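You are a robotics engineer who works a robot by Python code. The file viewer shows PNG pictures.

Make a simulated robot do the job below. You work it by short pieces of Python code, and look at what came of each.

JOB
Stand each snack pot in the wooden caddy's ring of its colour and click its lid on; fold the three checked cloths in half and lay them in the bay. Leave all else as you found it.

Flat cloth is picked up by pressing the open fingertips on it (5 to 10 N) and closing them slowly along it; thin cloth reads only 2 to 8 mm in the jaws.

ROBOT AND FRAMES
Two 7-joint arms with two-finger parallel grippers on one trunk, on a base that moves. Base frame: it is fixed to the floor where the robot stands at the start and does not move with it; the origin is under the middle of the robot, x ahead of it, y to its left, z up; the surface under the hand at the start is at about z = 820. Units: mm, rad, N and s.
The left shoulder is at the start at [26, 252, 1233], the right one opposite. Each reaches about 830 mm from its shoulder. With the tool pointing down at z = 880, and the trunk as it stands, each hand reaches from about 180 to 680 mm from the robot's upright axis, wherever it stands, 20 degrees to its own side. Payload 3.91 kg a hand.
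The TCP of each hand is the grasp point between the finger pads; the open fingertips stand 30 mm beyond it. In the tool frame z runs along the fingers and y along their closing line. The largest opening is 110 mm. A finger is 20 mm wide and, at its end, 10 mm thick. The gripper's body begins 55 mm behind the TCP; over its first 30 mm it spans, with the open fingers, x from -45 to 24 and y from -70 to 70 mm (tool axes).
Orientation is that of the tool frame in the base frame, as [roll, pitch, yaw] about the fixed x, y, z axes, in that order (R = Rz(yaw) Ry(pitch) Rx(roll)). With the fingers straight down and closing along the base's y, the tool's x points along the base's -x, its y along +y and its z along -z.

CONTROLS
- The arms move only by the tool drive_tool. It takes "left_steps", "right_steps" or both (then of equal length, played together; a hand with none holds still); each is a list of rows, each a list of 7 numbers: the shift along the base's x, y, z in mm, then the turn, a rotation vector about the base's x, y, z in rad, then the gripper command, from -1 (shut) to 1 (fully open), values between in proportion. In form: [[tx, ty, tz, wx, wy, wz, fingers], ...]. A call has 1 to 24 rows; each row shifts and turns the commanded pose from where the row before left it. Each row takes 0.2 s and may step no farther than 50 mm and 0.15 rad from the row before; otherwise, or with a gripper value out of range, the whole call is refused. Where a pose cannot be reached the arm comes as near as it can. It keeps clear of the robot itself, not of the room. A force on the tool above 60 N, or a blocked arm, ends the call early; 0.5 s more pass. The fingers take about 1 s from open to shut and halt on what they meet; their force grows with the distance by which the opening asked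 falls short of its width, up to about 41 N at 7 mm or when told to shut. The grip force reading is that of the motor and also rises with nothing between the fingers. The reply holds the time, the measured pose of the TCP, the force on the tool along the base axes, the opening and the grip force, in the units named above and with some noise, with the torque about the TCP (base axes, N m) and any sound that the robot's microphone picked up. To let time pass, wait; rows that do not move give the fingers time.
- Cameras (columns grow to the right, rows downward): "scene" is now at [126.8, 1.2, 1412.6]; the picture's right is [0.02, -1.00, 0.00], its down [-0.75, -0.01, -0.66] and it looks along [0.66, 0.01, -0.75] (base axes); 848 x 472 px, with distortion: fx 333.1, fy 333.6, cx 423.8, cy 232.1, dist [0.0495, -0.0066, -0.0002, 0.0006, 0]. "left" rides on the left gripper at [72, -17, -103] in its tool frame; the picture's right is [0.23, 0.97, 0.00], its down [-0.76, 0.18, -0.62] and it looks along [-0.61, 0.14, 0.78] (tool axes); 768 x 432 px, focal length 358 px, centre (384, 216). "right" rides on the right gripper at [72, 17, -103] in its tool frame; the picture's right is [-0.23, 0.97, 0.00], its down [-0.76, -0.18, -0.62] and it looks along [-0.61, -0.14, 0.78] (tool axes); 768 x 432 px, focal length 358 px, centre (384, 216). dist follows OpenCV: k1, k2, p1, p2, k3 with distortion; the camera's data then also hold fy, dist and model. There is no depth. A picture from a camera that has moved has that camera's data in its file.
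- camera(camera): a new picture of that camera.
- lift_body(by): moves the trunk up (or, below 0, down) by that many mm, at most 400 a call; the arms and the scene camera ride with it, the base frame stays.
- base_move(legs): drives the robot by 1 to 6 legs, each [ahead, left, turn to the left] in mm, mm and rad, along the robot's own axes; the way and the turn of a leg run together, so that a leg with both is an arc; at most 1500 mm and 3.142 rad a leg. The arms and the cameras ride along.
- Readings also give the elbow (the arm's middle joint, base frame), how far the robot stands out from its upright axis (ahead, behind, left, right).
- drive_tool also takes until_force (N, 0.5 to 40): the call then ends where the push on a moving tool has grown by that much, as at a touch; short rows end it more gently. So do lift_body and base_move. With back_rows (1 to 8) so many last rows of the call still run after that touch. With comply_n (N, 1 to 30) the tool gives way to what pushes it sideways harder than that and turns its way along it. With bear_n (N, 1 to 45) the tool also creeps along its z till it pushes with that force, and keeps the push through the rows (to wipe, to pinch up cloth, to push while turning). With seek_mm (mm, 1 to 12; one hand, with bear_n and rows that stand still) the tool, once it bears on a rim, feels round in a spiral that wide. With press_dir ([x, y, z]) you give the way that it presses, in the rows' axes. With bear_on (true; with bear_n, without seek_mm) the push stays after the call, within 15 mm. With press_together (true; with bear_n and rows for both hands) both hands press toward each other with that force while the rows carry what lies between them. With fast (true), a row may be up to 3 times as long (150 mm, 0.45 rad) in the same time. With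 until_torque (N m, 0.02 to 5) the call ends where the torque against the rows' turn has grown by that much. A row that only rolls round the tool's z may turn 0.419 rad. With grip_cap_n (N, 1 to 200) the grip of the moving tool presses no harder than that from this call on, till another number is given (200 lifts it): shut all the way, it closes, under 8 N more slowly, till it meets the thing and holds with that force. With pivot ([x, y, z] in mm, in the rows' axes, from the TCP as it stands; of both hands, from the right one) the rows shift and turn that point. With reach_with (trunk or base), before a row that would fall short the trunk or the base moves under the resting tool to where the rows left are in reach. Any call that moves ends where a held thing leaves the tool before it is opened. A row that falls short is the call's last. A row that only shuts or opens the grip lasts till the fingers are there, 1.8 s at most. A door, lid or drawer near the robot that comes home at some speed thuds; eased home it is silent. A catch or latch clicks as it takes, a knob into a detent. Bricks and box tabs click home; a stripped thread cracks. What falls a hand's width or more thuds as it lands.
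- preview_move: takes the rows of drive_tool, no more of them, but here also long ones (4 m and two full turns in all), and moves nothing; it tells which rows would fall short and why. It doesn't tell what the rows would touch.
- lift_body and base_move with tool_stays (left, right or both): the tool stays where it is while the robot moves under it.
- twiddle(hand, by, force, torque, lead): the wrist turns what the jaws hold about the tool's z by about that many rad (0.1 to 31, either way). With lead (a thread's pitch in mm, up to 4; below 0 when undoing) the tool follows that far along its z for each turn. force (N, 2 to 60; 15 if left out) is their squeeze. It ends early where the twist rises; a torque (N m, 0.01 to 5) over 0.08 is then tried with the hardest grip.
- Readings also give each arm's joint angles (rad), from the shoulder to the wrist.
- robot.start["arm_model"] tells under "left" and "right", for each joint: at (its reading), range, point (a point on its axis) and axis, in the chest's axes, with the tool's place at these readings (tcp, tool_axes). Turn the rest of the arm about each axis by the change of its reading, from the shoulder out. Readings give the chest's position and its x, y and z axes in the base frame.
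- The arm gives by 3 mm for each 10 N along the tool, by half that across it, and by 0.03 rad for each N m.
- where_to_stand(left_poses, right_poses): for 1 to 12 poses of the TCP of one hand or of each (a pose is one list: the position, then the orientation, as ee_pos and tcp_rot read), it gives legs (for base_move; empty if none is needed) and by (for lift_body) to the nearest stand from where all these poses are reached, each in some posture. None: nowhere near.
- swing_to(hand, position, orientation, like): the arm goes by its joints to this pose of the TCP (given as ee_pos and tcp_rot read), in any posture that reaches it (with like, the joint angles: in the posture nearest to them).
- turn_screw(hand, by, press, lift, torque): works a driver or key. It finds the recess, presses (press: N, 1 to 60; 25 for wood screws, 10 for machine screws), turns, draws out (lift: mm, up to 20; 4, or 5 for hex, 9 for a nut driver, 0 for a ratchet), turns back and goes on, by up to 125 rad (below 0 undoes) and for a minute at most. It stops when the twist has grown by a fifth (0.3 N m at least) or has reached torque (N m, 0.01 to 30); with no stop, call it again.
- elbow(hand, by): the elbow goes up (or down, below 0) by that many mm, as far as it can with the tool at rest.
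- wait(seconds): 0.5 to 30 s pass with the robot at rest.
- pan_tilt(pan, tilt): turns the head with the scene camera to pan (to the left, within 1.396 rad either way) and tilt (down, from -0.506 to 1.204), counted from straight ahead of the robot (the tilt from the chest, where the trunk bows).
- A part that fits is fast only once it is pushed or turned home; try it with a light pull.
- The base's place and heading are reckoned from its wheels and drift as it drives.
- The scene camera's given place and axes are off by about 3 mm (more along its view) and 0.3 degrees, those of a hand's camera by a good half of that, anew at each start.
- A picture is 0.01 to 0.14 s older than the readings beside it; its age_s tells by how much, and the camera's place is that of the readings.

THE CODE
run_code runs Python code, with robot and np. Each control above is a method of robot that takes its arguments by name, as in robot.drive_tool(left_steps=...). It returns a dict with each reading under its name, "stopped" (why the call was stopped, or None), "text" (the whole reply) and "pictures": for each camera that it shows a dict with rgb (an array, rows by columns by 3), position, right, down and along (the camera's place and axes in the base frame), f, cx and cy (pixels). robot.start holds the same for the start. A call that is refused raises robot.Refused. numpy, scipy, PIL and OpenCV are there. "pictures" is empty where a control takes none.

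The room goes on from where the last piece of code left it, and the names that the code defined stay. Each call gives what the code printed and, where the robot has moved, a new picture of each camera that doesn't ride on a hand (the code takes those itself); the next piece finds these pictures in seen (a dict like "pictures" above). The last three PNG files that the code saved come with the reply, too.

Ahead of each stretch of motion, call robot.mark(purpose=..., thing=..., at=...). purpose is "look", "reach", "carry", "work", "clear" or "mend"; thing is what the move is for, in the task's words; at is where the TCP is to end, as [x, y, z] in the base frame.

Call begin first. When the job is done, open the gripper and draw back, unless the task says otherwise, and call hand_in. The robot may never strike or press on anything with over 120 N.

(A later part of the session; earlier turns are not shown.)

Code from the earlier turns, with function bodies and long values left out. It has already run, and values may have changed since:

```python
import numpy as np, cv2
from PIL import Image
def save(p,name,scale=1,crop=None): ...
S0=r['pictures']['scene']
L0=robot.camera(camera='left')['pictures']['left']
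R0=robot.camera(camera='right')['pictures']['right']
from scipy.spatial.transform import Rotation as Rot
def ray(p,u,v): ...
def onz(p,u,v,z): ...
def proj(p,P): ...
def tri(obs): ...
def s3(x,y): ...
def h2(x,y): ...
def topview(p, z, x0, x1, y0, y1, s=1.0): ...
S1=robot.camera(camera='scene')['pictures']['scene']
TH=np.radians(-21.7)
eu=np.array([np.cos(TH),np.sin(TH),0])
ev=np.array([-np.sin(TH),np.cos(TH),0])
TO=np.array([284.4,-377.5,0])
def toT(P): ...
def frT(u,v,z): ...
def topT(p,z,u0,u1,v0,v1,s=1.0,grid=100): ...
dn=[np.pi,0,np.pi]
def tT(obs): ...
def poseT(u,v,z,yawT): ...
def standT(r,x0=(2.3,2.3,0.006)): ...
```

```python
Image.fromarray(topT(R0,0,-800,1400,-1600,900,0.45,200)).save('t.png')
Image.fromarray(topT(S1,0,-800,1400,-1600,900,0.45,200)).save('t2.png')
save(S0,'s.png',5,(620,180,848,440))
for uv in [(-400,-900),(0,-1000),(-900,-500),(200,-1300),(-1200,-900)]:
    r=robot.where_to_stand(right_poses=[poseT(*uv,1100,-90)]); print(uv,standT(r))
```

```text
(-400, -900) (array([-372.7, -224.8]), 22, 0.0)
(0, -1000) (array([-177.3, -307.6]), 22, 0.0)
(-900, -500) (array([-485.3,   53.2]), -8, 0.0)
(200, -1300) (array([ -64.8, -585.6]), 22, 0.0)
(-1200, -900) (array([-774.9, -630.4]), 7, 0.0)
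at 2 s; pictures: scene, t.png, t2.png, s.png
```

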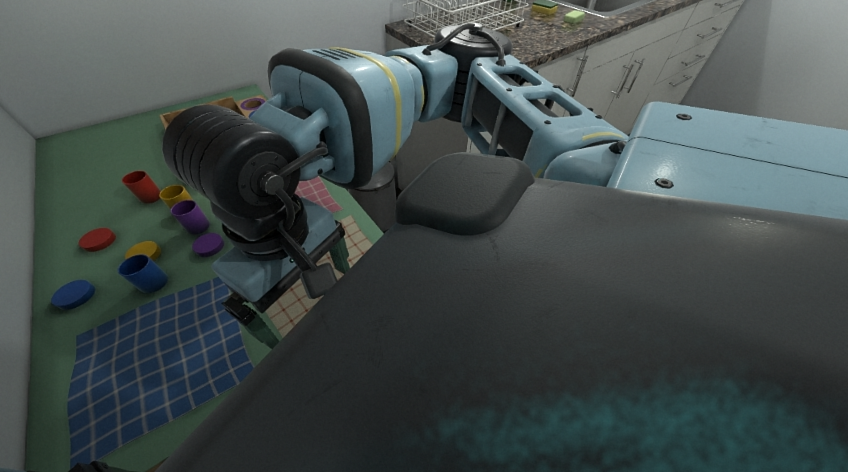

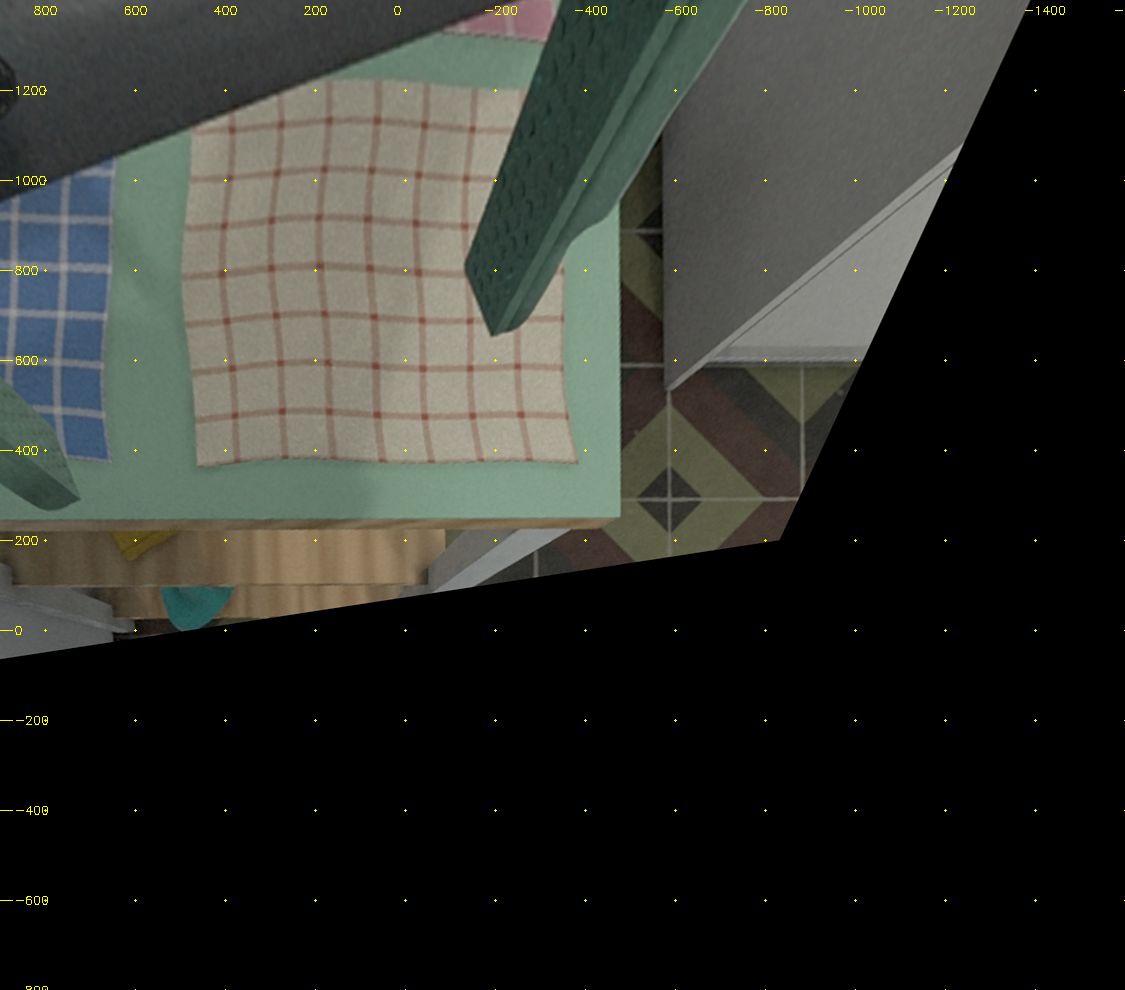

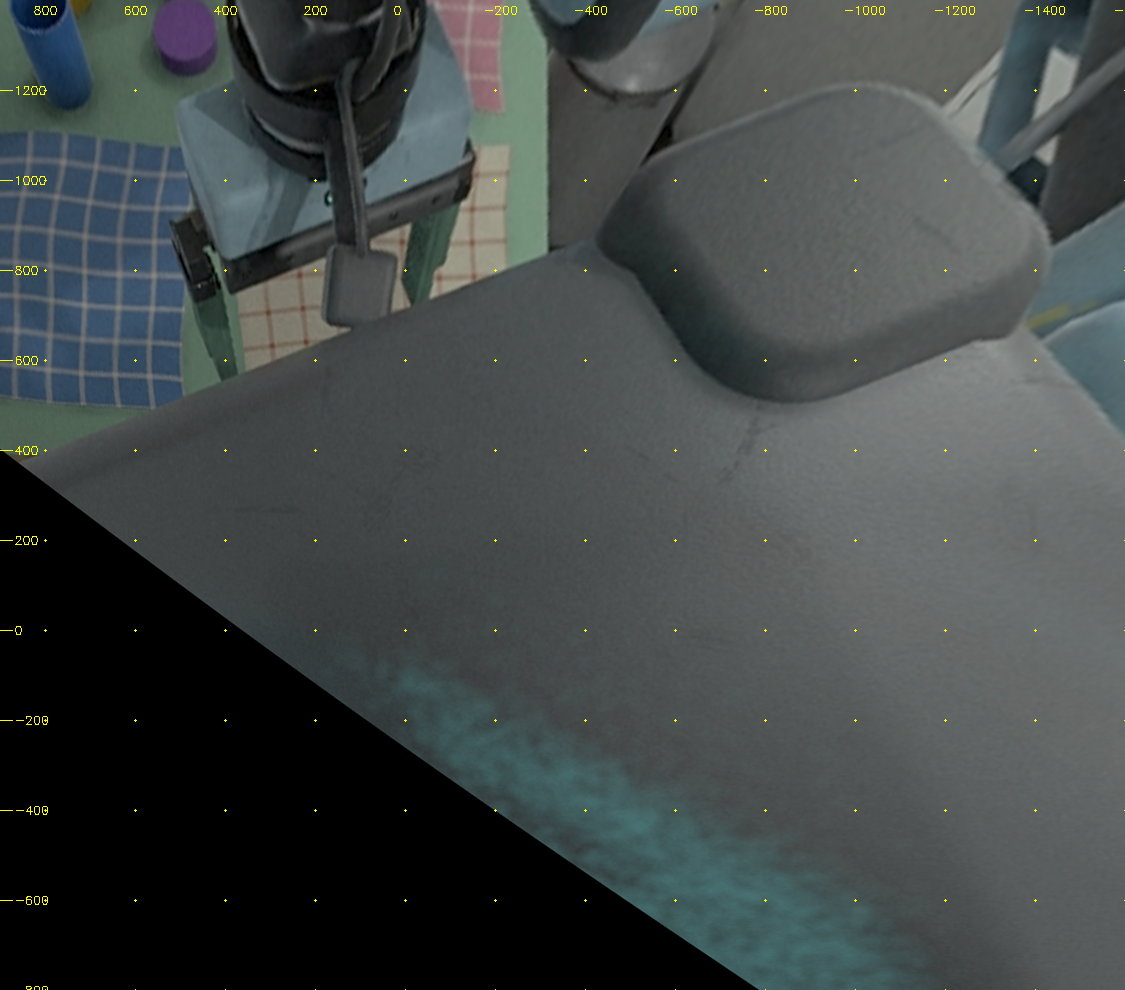

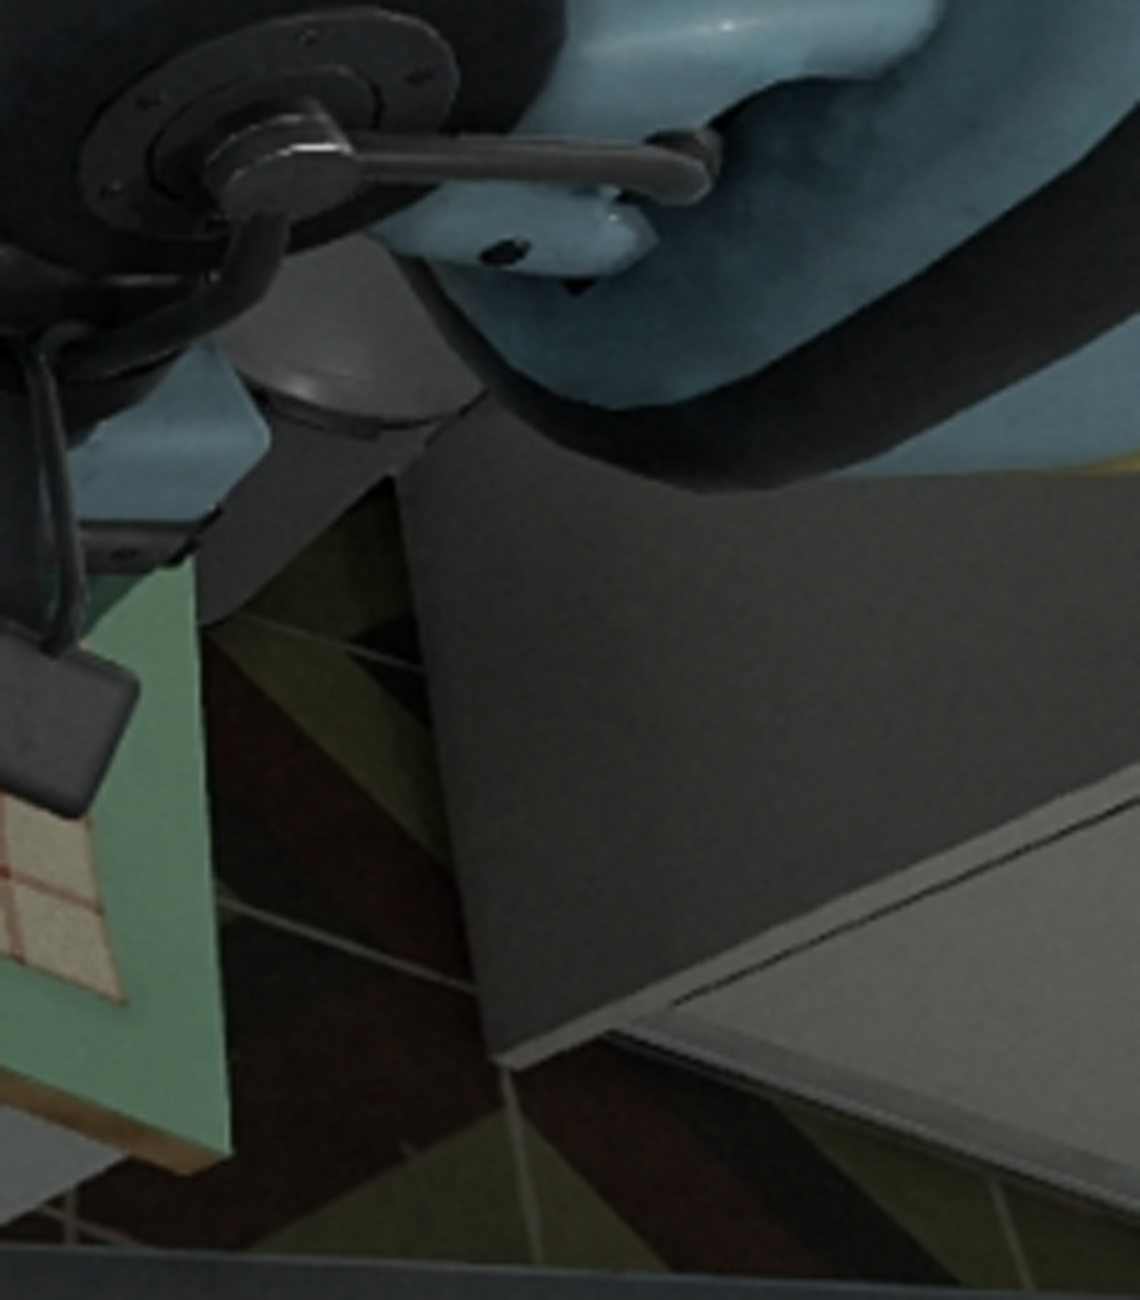

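```python
def leg(a,b):
    # a,b: (u,v,headingT deg) -> body twist
    du,dv=b[0]-a[0],b[1]-a[1]; h=np.radians(a[2]); t=np.radians(b[2]-a[2])
    x=du*np.cos(h)+dv*np.sin(h); y=-du*np.sin(h)+dv*np.cos(h)
    if abs(t)<1e-6: return [float(x),float(y),0.]
    V=np.array([[np.sin(t),-(1-np.cos(t))],[1-np.cos(t),np.sin(t)]])/t
    w=np.linalg.solve(V,[x,y]); return [float(w[0]),float(w[1]),float(t)]
def baseT(r):
    x,y,h=r['robot x, y, heading']; p=toT([x,y,0]); return (p[0],p[1],np.degrees(h-TH))
b0=baseT(robot.start); M=(-330,-350,45); G=(230,-310,90)
legs=[leg(b0,M),leg(M,G)]; print(b0,legs)
robot.mark(purpose='reach',thing='snack pots (stand at the long side of the table)',at=list(frT(393,16,1070)))
r=robot.base_move(legs=legs); print(r['text']); print(baseT(r))
r=robot.pan_tilt(pan=-0.35,tilt=0.8)
S2=robot.camera(camera='scene')['pictures']['scene']
L2=robot.camera(camera='left')['pictures']['left']
R2=robot.camera(camera='right')['pictures']['right']
save(S2,'s.png',2); save(L2,'l.png',1.5); save(R2,'r.png',1.5)
```

```text
(np.float64(-402.53811684235757), np.float64(248.57899044168732), np.float64(22.043774677078492)) [[-271.9104204119627, -542.7025848630914, 0.40066171571467885], [257.83386371002644, -515.2053281544221, 0.7853981633974483]]
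time_s: 11.8
left_ee_pos: [377.5, -428.3, 1090.0]
left_tcp_rot: [3.135, 0.002, -1.937]
left_ft_force: [-0.1, -0.2, 0.3]
left_ft_torque: [0.02, -0.03, 0.0]
left_finger_gap: 110.0
left_grasp_force: 0.1
left_joint angles: [2.955, 0.058, -2.487, 2.339, -0.592, 0.569, -2.028]
left_elbow: [196.1, -462.9, 1525.9]
right_ee_pos: [634.6, -484.6, 1069.5]
right_tcp_rot: [3.135, 0.005, -1.937]
right_ft_force: [0.0, 0.0, 0.2]
right_ft_torque: [0.01, 0.01, 0.0]
right_finger_gap: 110.0
right_grasp_force: 0.1
right_joint angles: [1.751, 0.792, -1.407, 2.316, -1.527, 1.682, -1.621]
right_elbow: [901.9, -636.0, 1222.0]
trunk travel left (down, up): [-486.0, 28.0]
robot x, y, heading: [366.4, -729.2, 1.199]
stands out: [380.0, 280.0, 330.0, 540.0]
chest position: [366.6, -722.6, 1237.9]
chest axes: [[0.3514, 0.9049, -0.24], [-0.9322, 0.362, 0.0002], [0.0871, 0.2237, 0.9708]]
head pan, tilt: [-1.0, 0.85]
(np.float64(206.2288053989984), np.float64(-296.4566913120736), np.float64(90.3976396361857))
at 13 s; pictures: scene, s.png, l.png, r.png
```

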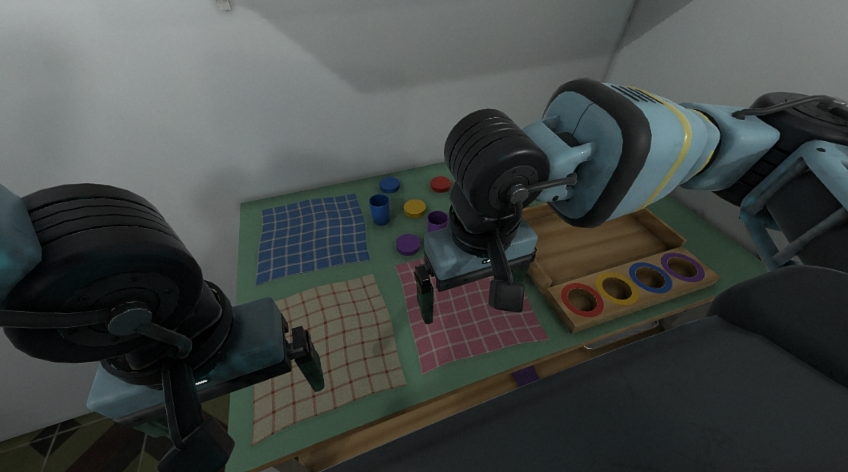

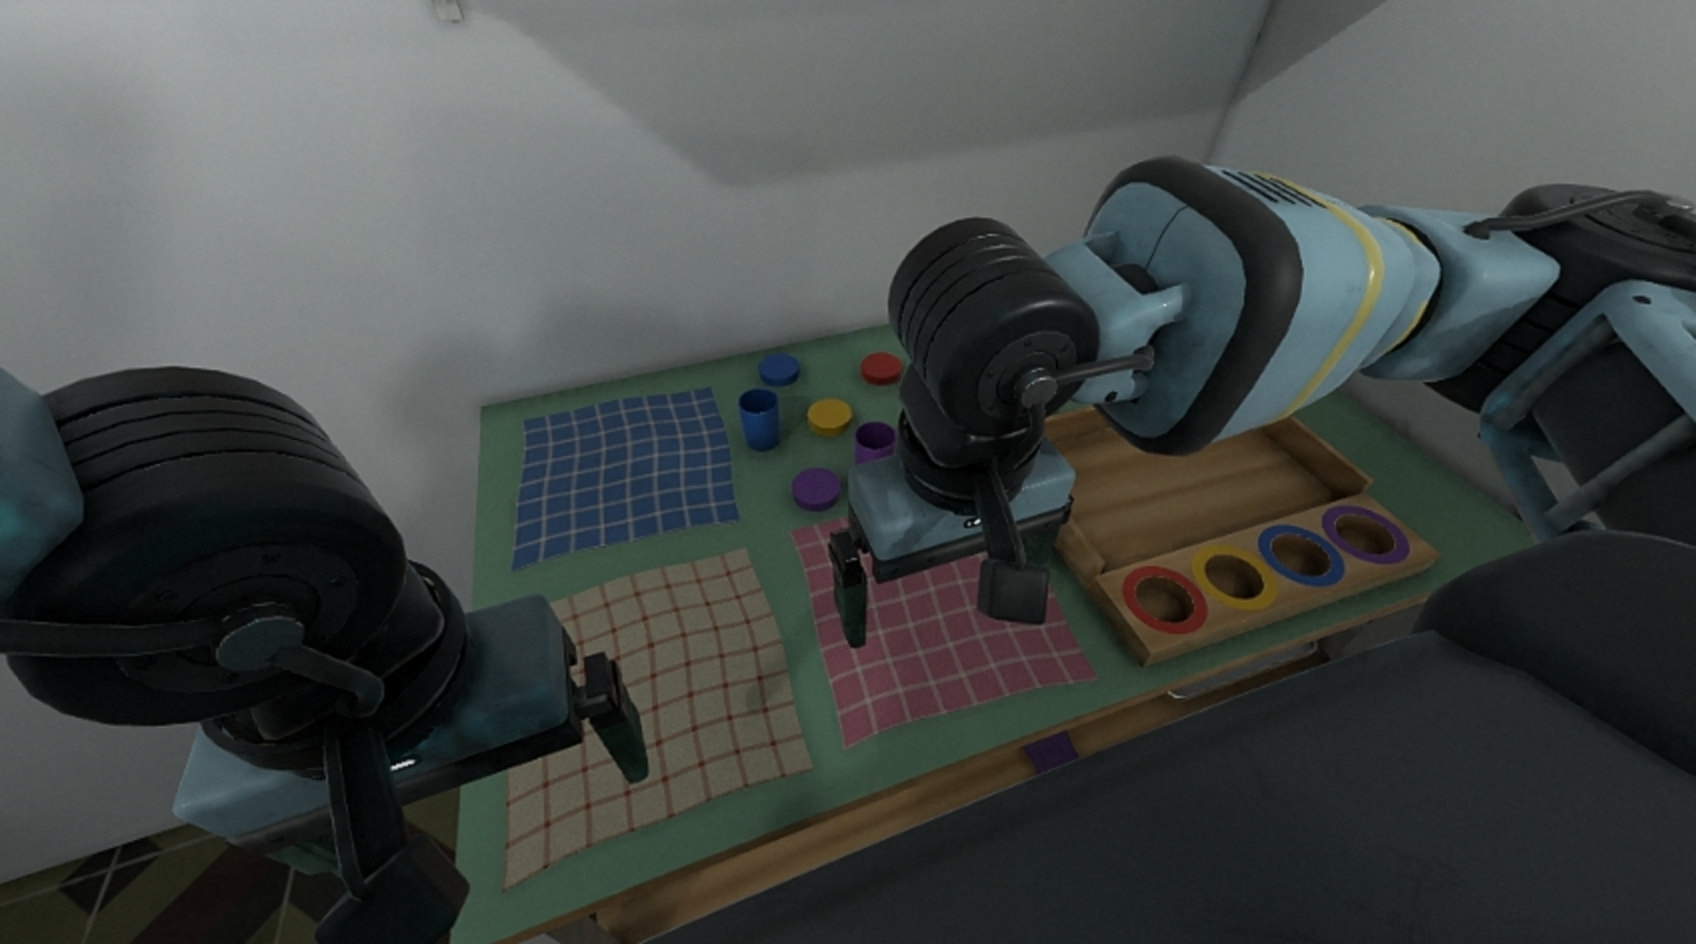

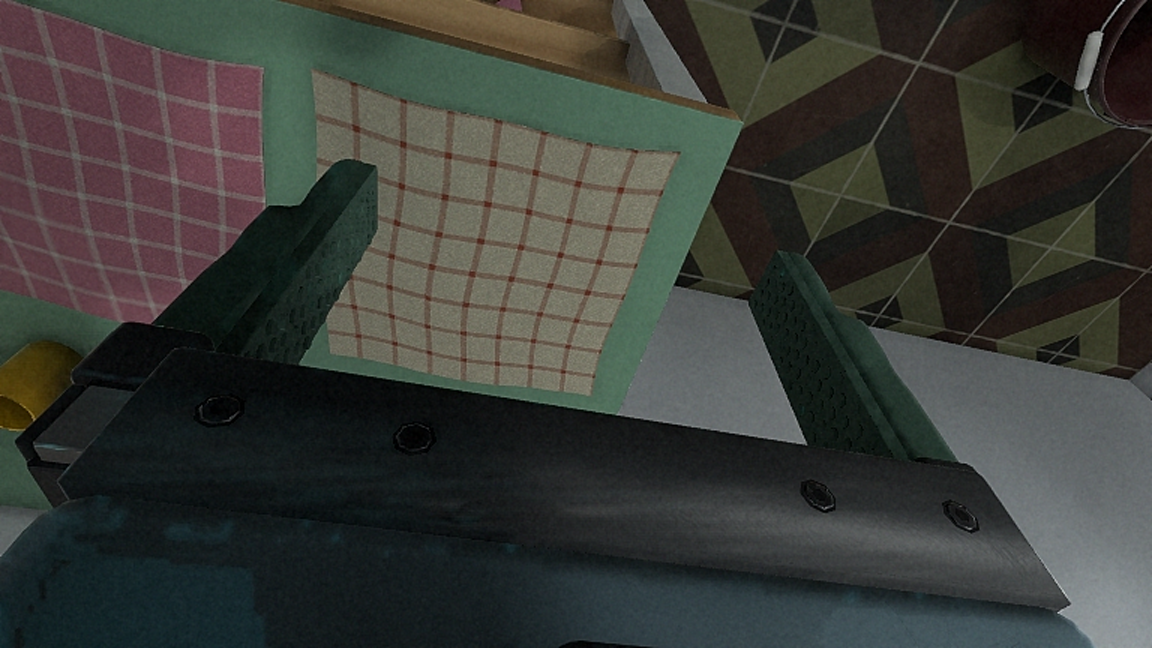

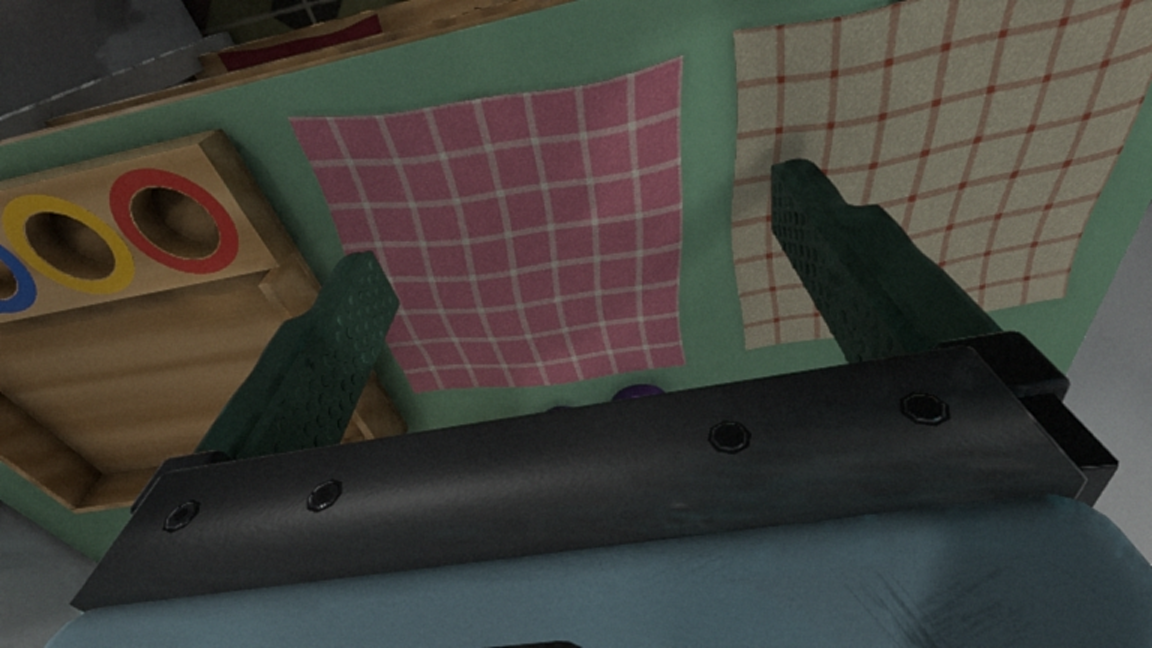

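```python
Image.fromarray(topT(S2,820,-100,1200,-250,750,1.0)).save('t.png')
Image.fromarray(topT(R2,820,-100,1200,-250,750,1.0)).save('t2.png')
save(S2,'s.png',5,(500,190,780,380))
def h15(x,y): return ((x+.5)/1.5-.5,(y+.5)/1.5-.5)
print('pink NR',tT([(S2,*h2(1097,679)),(R2,*h15(289,117))]))
print('pink NL',tT([(S2,*h2(845,746)),(R2,*h15(683,57)),(L2,*h15(263,67))]))
print('pink FL',tT([(S2,*h2(792,531)),(R2,*h15(685,365))]))
print('cream NR',tT([(S2,*h2(812,769)),(R2,*h15(734,31)),(L2,*h15(312,70))]))
print('cream NL',tT([(S2,*h2(502,890)),(L2,*h15(679,152))]))
print('cream FR',tT([(S2,*h2(746,549)),(R2,*h15(746,349)),(L2,*h15(331,354))]))
print('red ring',tT([(S2,*h2(1165,599)),(R2,*h15(174,221))]))
print('yel ring',tT([(S2,*h2(1235,577)),(R2,*h15(69,244))]))
print('table corner',toT(onz(L2,*h15(742,121),820)))
```

```text
pink NR (array([546.6,  26.5, 829.3]), [0.7, 0.7])
pink NL (array([302.6,  51.5, 810.1]), [6.3, 3.2, 3.3])
pink FL (array([325.5, 272.6, 851.1]), [0.2, 0.2])
cream NR (array([270.4,  43.8, 811. ]), [4.5, 2.4, 2.6])
cream NL (array([-25. ,  88.5, 671.2]), [4.7, 4.7])
cream FR (array([269.7, 301.3, 810.5]), [7.4, 3.6, 4.5])
red ring (array([647.5,  68.5, 848.3]), [1.4, 1.4])
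yel ring (array([733.8,  69.3, 844.1]), [1.1, 1.1])
table corner [-18.5   5.3 820. ]
at 13 s; pictures: t.png, t2.png, s.png
```

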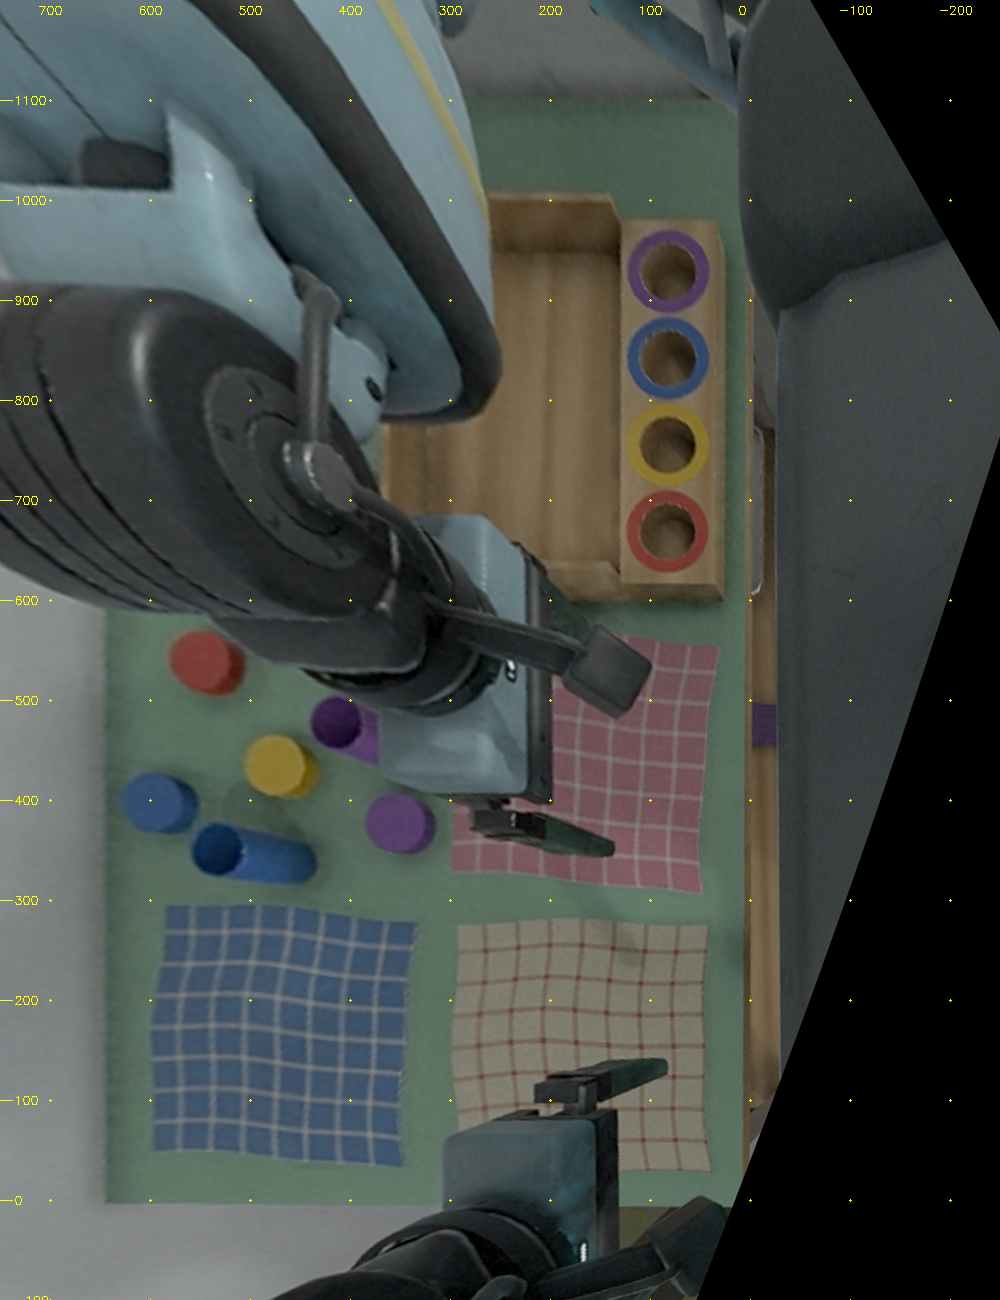

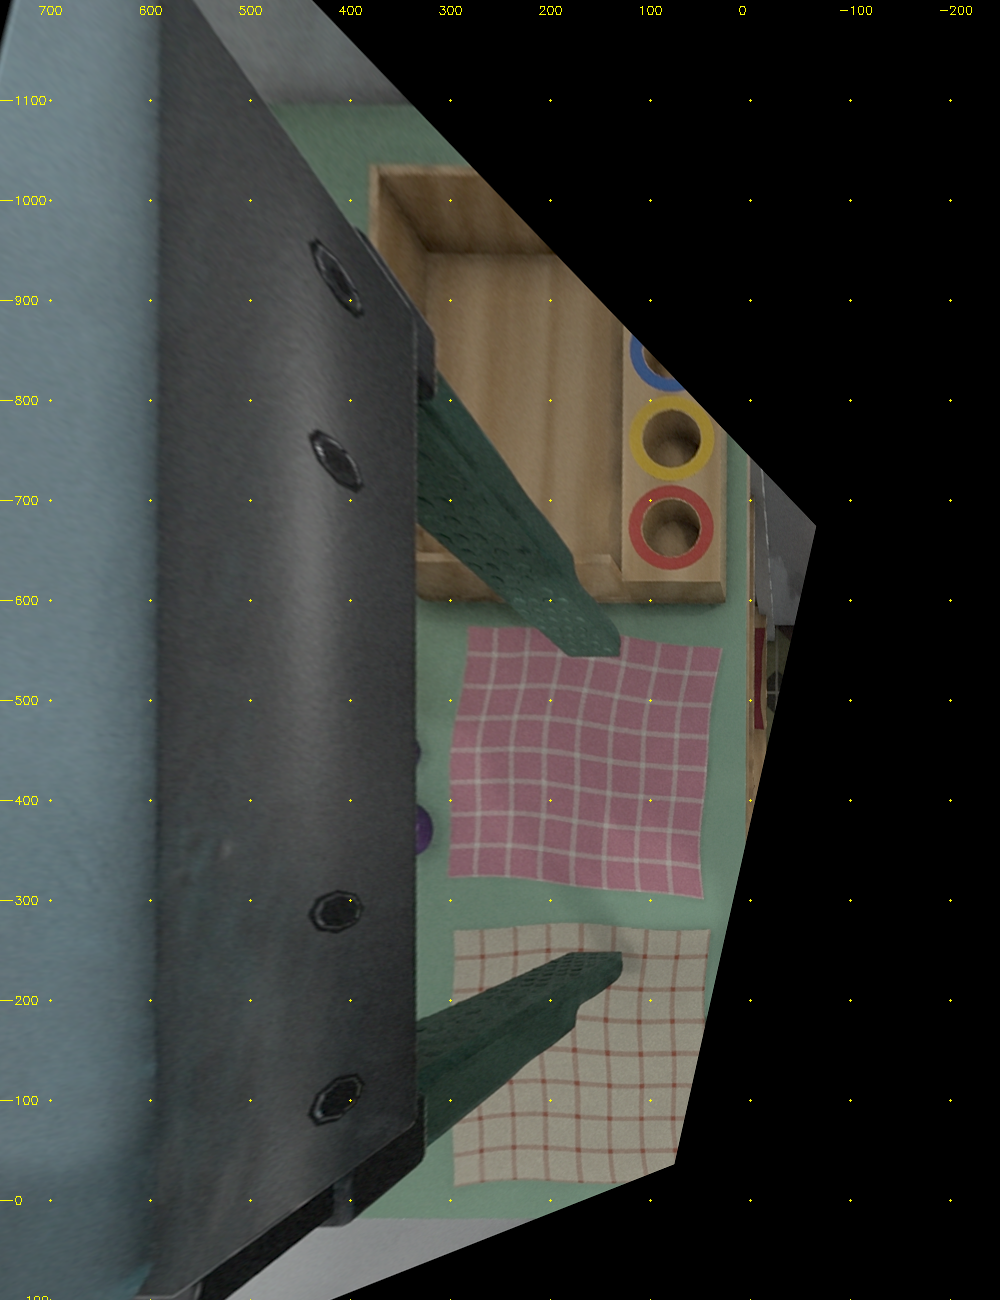

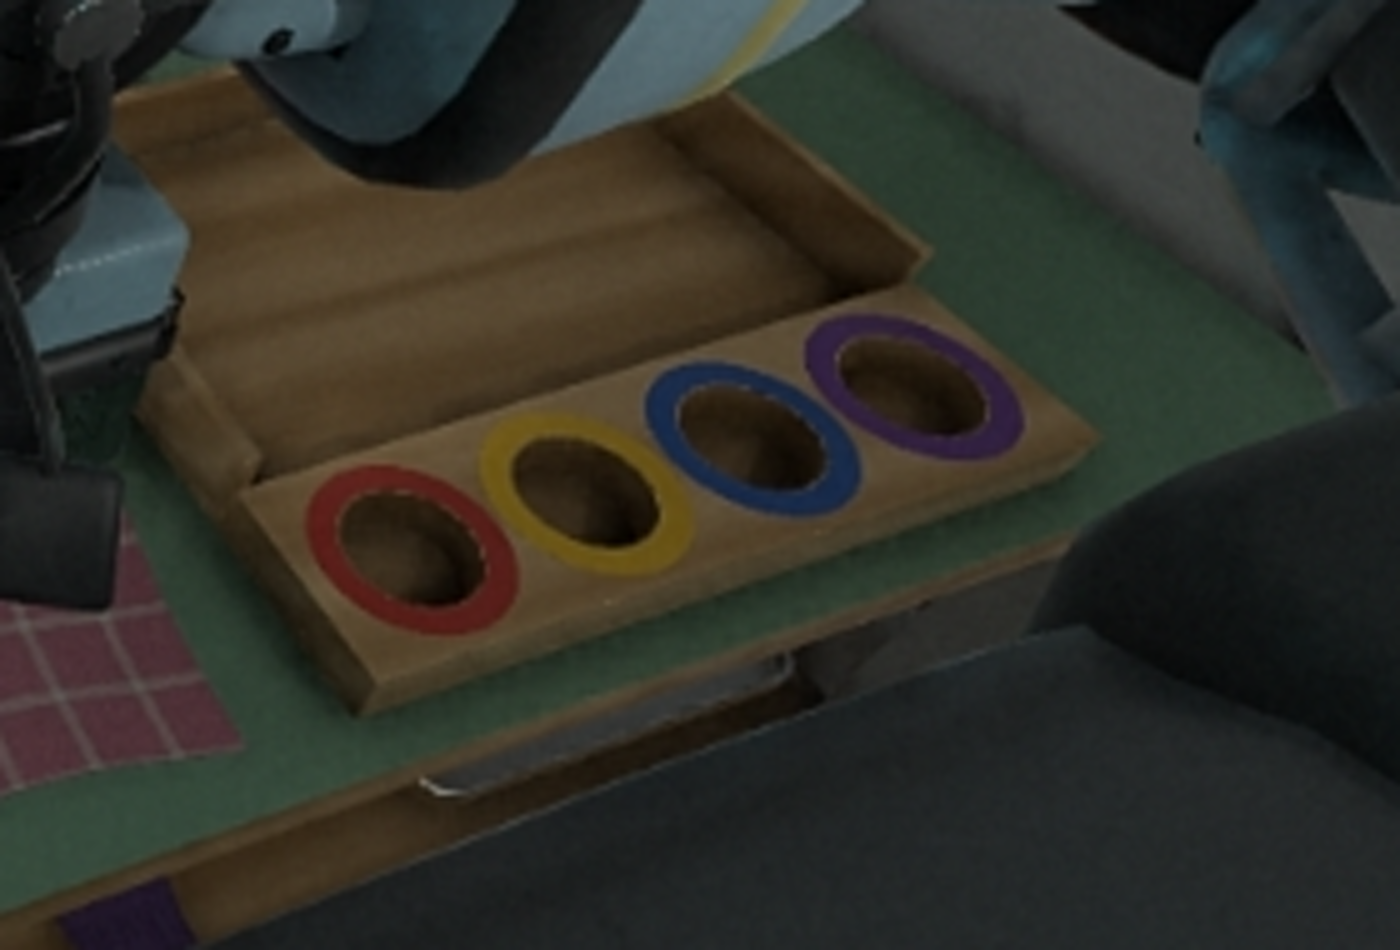

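```python
cur=robot.camera(camera='scene')
def standNow(q):
    return standT(q,tuple(last['robot x, y, heading']))
last=r
for yaw in (45,90,135,180,0):
    P=[poseT(386,575,855,yaw),poseT(525,520,855,yaw),poseT(625,410,920,yaw),poseT(335,450,920,yaw)]
    Q=[poseT(900,70,920,yaw),poseT(648,70,920,yaw)]
    a=robot.where_to_stand(right_poses=P); b=robot.where_to_stand(right_poses=Q); c=robot.where_to_stand(right_poses=P+Q)
    print(yaw,standNow(a),standNow(b),standNow(c))
for nm,(L,R) in dict(cream=([poseT(40,280,850,90),poseT(40,50,850,90)],[poseT(260,280,850,90),poseT(260,50,850,90)]),
  blue=([poseT(50,580,850,90),poseT(50,350,850,90)],[poseT(270,580,850,90),poseT(270,350,850,90)]),
  blue2=([poseT(50,360,850,90)],[poseT(270,360,850,90)]),
  bay=([poseT(660,220,860,90),poseT(660,220,1000,90)],[poseT(880,220,860,90),poseT(880,220,1000,90)])).items():
    print(nm,standNow(robot.where_to_stand(left_poses=L,right_poses=R)))
```

```text
45 (array([ 355.3, -145.4]), 150, 0.0) (array([ 281.3, -295.9]), 90, 0.0) (array([ 355.8, -220.4]), 150, -200.0)
90 (array([ 355.3, -145.4]), 150, 0.0) (array([ 281.3, -295.9]), 90, 0.0) (array([ 355.8, -220.4]), 150, -200.0)
135 (array([ 355.3, -145.4]), 150, 0.0) (array([ 281.3, -295.9]), 90, 0.0) (array([ 355.8, -220.4]), 150, -200.0)
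180 (array([ 355.3, -145.4]), 150, 0.0) (array([ 281.3, -295.9]), 90, 0.0) (array([ 355.8, -220.4]), 150, -200.0)
0 (array([ 355.3, -145.4]), 150, 0.0) (array([ 281.3, -295.9]), 90, 0.0) (array([ 355.8, -220.4]), 150, -200.0)
cream (array([ 206.3, -296.4]), 90, -200.0)
blue None
blue2 (array([ 355.3, -145.4]), 105, -100.0)
bay (array([ 430.3, -144.9]), 60, 0.0)
at 13 s; pictures: scene
```

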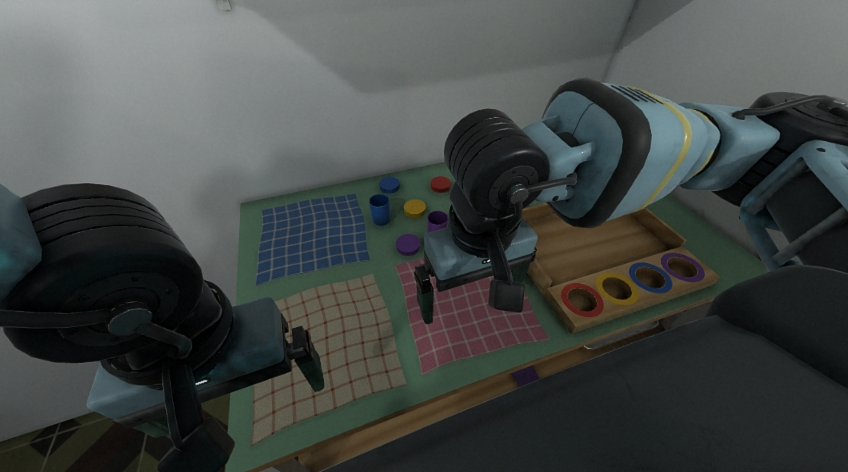

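```python
from scipy.optimize import least_squares
AM=robot.start['arm_model']
def fk(side,q,chest=None,allp=False):
    m=AM[side]; R=np.eye(3); t=np.zeros(3); pts=[]
    for i in range(7):
        a=np.array(m['axis'][i]);a=a/np.linalg.norm(a);p=np.array(m['point'][i])
        pts.append(R@p+t)
        Ri=Rot.from_rotvec(a*(q[i]-m['at'][i])).as_matrix()
        t=R@(p-Ri@p)+t; R=R@Ri
    P=R@np.array(m['tcp'])+t; Rt=R@np.array(m['tool_axes']).T
    if chest is not None:
        cp,cR=chest; P=cR@P+cp; Rt=cR@Rt; pts=[cR@x+cp for x in pts]
    return (P,Rt,np.array(pts)) if allp else (P,Rt)
def chestof(r): return np.array(r['chest position']),np.array(r['chest axes']).T
def Rof(r,side): return Rot.from_euler('xyz',r[side+'_tcp_rot']).as_matrix()
for s in ('left','right'):
    P,Rt=fk(s,last[s+'_joint angles'],chestof(last)); print(P,last[s+'_ee_pos'],np.abs(Rt-Rof(last,s)).max())
def ik(side,P,Rt,chest,q0,w=3.0):
    rg=np.array(AM[side]['range']); q0=np.clip(q0,rg[:,0]+.021,rg[:,1]-.021)
    def f(q):
        p,R=fk(side,q,chest)
        return np.r_[p-P,200*Rot.from_matrix(R@Rt.T).as_rotvec(),w*(q-q0)]
    s=least_squares(f,q0,bounds=(rg[:,0]+.02,rg[:,1]-.02))
    return s.x,np.linalg.norm(s.fun[:3]),np.linalg.norm(s.fun[3:6])/200
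def Rdown(yawT,tilt=0.):
    # yawT: direction (deg, table frame) in which the hand camera looks (= tool -x); tilt>0 leans fingers toward tool -x
    R=Rot.from_euler('xyz',[np.pi,0,np.pi+TH+np.radians(yawT)]).as_matrix()
    return R@Rot.from_rotvec([0,-np.radians(tilt),0]).as_matrix()
def pose(P,R): return [float(x) for x in P]+[float(x) for x in Rot.from_matrix(R).as_euler('xyz')]
tg=dict(bl=(386,575,860),rl=(525,520,860),rp=(625,410,930),bp=(335,450,930),pl=(368,340,860),ringP=(900,70,930),ringR=(648,70,930),ringP2=(900,70,1000))
for yaw in (180,225,270,0,90):
    q=robot.where_to_stand(left_poses=[poseT(*t,yaw) for t in tg.values()]); print(yaw,standNow(q))
```

```text
[ 377.6 -428.3 1090. ] [377.5, -428.0, 1090.0] 0.0008207203206750846
[ 634.9 -483.9 1069.5] [634.6, -484.3, 1069.5] 0.0018905943787983492
180 (array([ 430.8, -219.9]), 30, -200.0)
225 (array([ 430.8, -219.9]), 30, -200.0)
Traceback (most recent call last):
  File "code11", line 33, in <module>
    q=robot.where_to_stand(left_poses=[poseT(*t,yaw) for t in tg.values()]); print(yaw,standNow(q))
Refused: 7.475245186291714 is not a number from -6.98132 to 6.98132
at 13 s; pictures: scene
```

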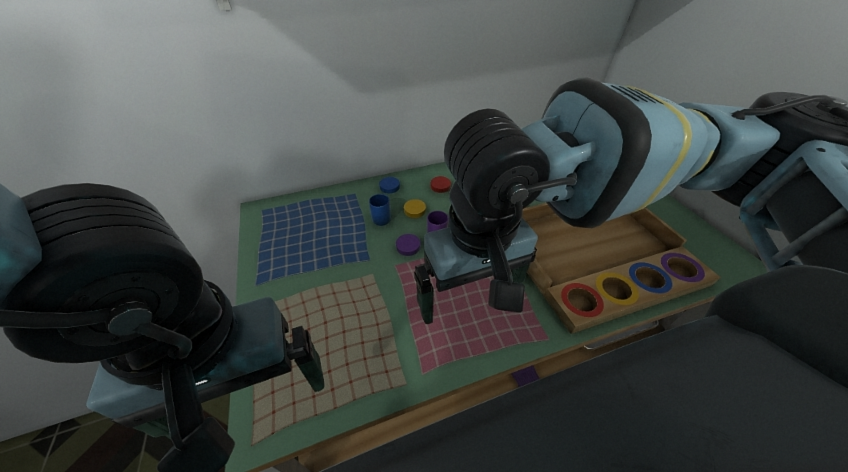

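```python
def onv(p,x,y,v):
    o,d=ray(p,x,y); return toT(o+d*(v-toT(o)[1])/(d@ev))
print(onv(S0,305,30,640),onv(S2,225,10,640))
save(S0,'s.png',5,(240,0,420,100))
def rows_to(P0,R0,P1,R1,g,step=40,ang=0.13,n=None,rv=None):
    d=np.array(P1,float)-P0
    if rv is None: rv=Rot.from_matrix(R1@R0.T).as_rotvec()
    if n is None: n=max(1,int(np.ceil(np.linalg.norm(d)/step)),int(np.ceil(np.linalg.norm(rv)/ang)))
    return [[*map(float,d/n),*map(float,rv/n),float(g)] for i in range(n)]
def rob2w(r,a,l,z):
    x,y,h=r['robot x, y, heading']; return np.array([x+a*np.cos(h)-l*np.sin(h),y+a*np.sin(h)+l*np.cos(h),z])
P0=np.array(last['left_ee_pos']);Rl=Rof(last,'left')
P1=rob2w(last,320,440,1090); R1=Rdown(90+150)
rows=rows_to(P0,Rl,P1,R1,0.5); print(len(rows),rows[0])
print(robot.preview_move(left_steps=rows)['text'])
q=np.array(last['left_joint angles']); ch=chestof(last); P=P0.copy();R=Rl.copy()
for rw in rows:
    P=P+rw[:3]; R=Rot.from_rotvec(rw[3:6]).as_matrix()@R
    q,e,ea=ik('left',P,R,ch,q)
    print(np.round(q,2).tolist(),round(e,1),toT(fk('left',q,ch,True)[2][3]))
```

```text
[ 125.2  640.  1248.6] [ 133.2  640.  1248.1]
21 [-14.508803784690501, 7.465896823889398, 0.0, 0.0002653858257729304, -0.0003549684372225671, 0.12406862600001228, 0.5]
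every row is in reach
[2.95, 0.12, -2.51, 2.36, -0.66, 0.58, -1.88] 0.0 [ -70.6 -110.2 1524.2]
[2.95, 0.17, -2.54, 2.38, -0.71, 0.6, -1.76] 0.0 [ -88.2 -110.6 1522.5]
[2.92, 0.26, -2.55, 2.4, -0.83, 0.65, -1.58] 0.0 [-119.4 -105.3 1513.4]
[2.9, 0.36, -2.55, 2.41, -0.93, 0.71, -1.41] 0.0 [-150.3 -102.6 1501.9]
[2.87, 0.45, -2.55, 2.42, -1.01, 0.78, -1.27] 0.0 [-180.  -102.7 1488.8]
[2.86, 0.55, -2.55, 2.43, -1.07, 0.85, -1.14] 0.0 [-208.2 -105.5 1474.2]
[2.85, 0.64, -2.55, 2.44, -1.12, 0.92, -1.03] 0.0 [-234.5 -110.8 1458.4]
[2.84, 0.73, -2.55, 2.44, -1.17, 0.98, -0.93] 0.0 [-258.7 -118.1 1441.6]
[2.83, 0.82, -2.55, 2.43, -1.2, 1.05, -0.83] 0.0 [-280.6 -127.3 1424.2]
[2.83, 0.9, -2.55, 2.43, -1.24, 1.12, -0.74] 0.0 [-300.1 -137.8 1406.3]
[2.83, 0.98, -2.55, 2.42, -1.26, 1.19, -0.66] 0.0 [-317.2 -149.2 1388.3]
[2.83, 1.06, -2.55, 2.41, -1.29, 1.25, -0.58] 0.0 [-331.9 -161.3 1370.2]
[2.84, 1.14, -2.55, 2.39, -1.31, 1.31, -0.5] 0.0 [-344.2 -173.5 1352.4]
[2.84, 1.21, -2.55, 2.38, -1.33, 1.37, -0.42] 0.0 [-354.4 -185.6 1334.9]
[2.86, 1.28, -2.55, 2.35, -1.36, 1.43, -0.35] 0.0 [-362.5 -197.2 1318. ]
[2.87, 1.34, -2.55, 2.33, -1.38, 1.48, -0.28] 0.0 [-368.9 -208.1 1301.7]
[2.88, 1.4, -2.55, 2.3, -1.4, 1.54, -0.21] 0.0 [-373.7 -218.1 1286.3]
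[2.9, 1.45, -2.55, 2.28, -1.42, 1.58, -0.14] 0.0 [-377.1 -227.2 1271.7]
[2.91, 1.5, -2.54, 2.24, -1.44, 1.63, -0.07] 0.0 [-379.4 -235.1 1258. ]
[2.93, 1.54, -2.54, 2.21, -1.46, 1.67, 0.0] 0.0 [-380.8 -242.  1245.4]
[2.93, 1.58, -2.53, 2.17, -1.49, 1.71, 0.07] 0.0 [-381.5 -247.8 1234.3]
at 13 s; pictures: scene, s.png
```

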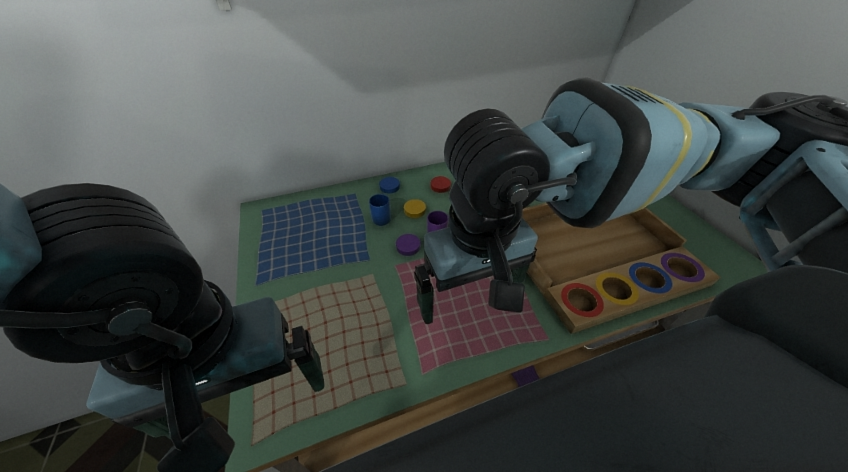

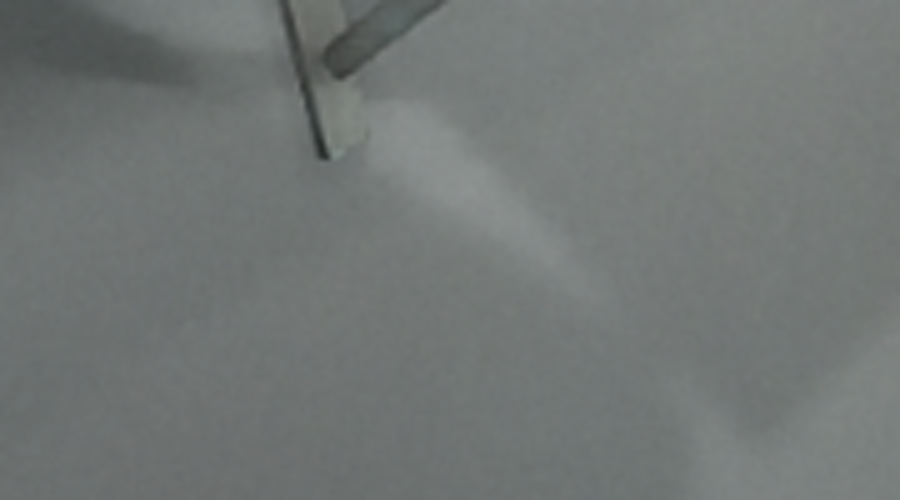

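```python
def brief(r,sides=('left',)):
    print('t',r.get('time_s'),'stopped:',r['stopped'])
    for s in sides:
        R=Rof(r,s); yaw=np.degrees(np.arctan2(-R[:,0]@ev,-R[:,0]@eu))%360
        print(s,'T',toT(r[s+'_ee_pos']),'yawT %.1f'%yaw,'zaxis',np.round([R[:,2]@eu,R[:,2]@ev,R[2,2]],3).tolist(),'F',r[s+'_ft_force'],'gap',r[s+'_finger_gap'],'grip',r[s+'_grasp_force'],'q',r[s+'_joint angles'],'elbow',toT(r[s+'_elbow']))
    known=('time_s','left_','right_','trunk travel','robot x','stands out','chest ','head pan')
    for l in r['text'].split('\n'):
        if not l.startswith(known): print('>>',l)
def cam(c): return robot.camera(camera=c)['pictures'][c]
def bright(p,name,scale=1.5,crop=None,g=0.7):
    q=dict(p); q['rgb']=np.clip(255*(p['rgb']/255.)**g,0,255).astype(np.uint8); save(q,name,scale,crop)
robot.mark(purpose='reach',thing='purple snack pot',at=[float(x) for x in P1])
last=robot.drive_tool(left_steps=rows); brief(last); print(last['stands out'],last['pictures'].keys())
L3=cam('left'); bright(L3,'l.png',2)
```

```text
t 17.7 stopped: None
left T [-236.9   20.5 1089.6] yawT 240.0 zaxis [0.005, 0.002, -1.0] F [-0.2, -0.1, 0.2] gap 83.0 grip 0.0 q [2.697, 1.587, -2.283, 2.173, -1.482, 1.71, 0.066] elbow [-381.7 -248.2 1232.9]
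>> left joints allow a turn about the tool's z of: [2.967, -2.793]
[420.0, 280.0, 650.0, 540.0] dict_keys([])
at 18 s; pictures: scene, l.png
```

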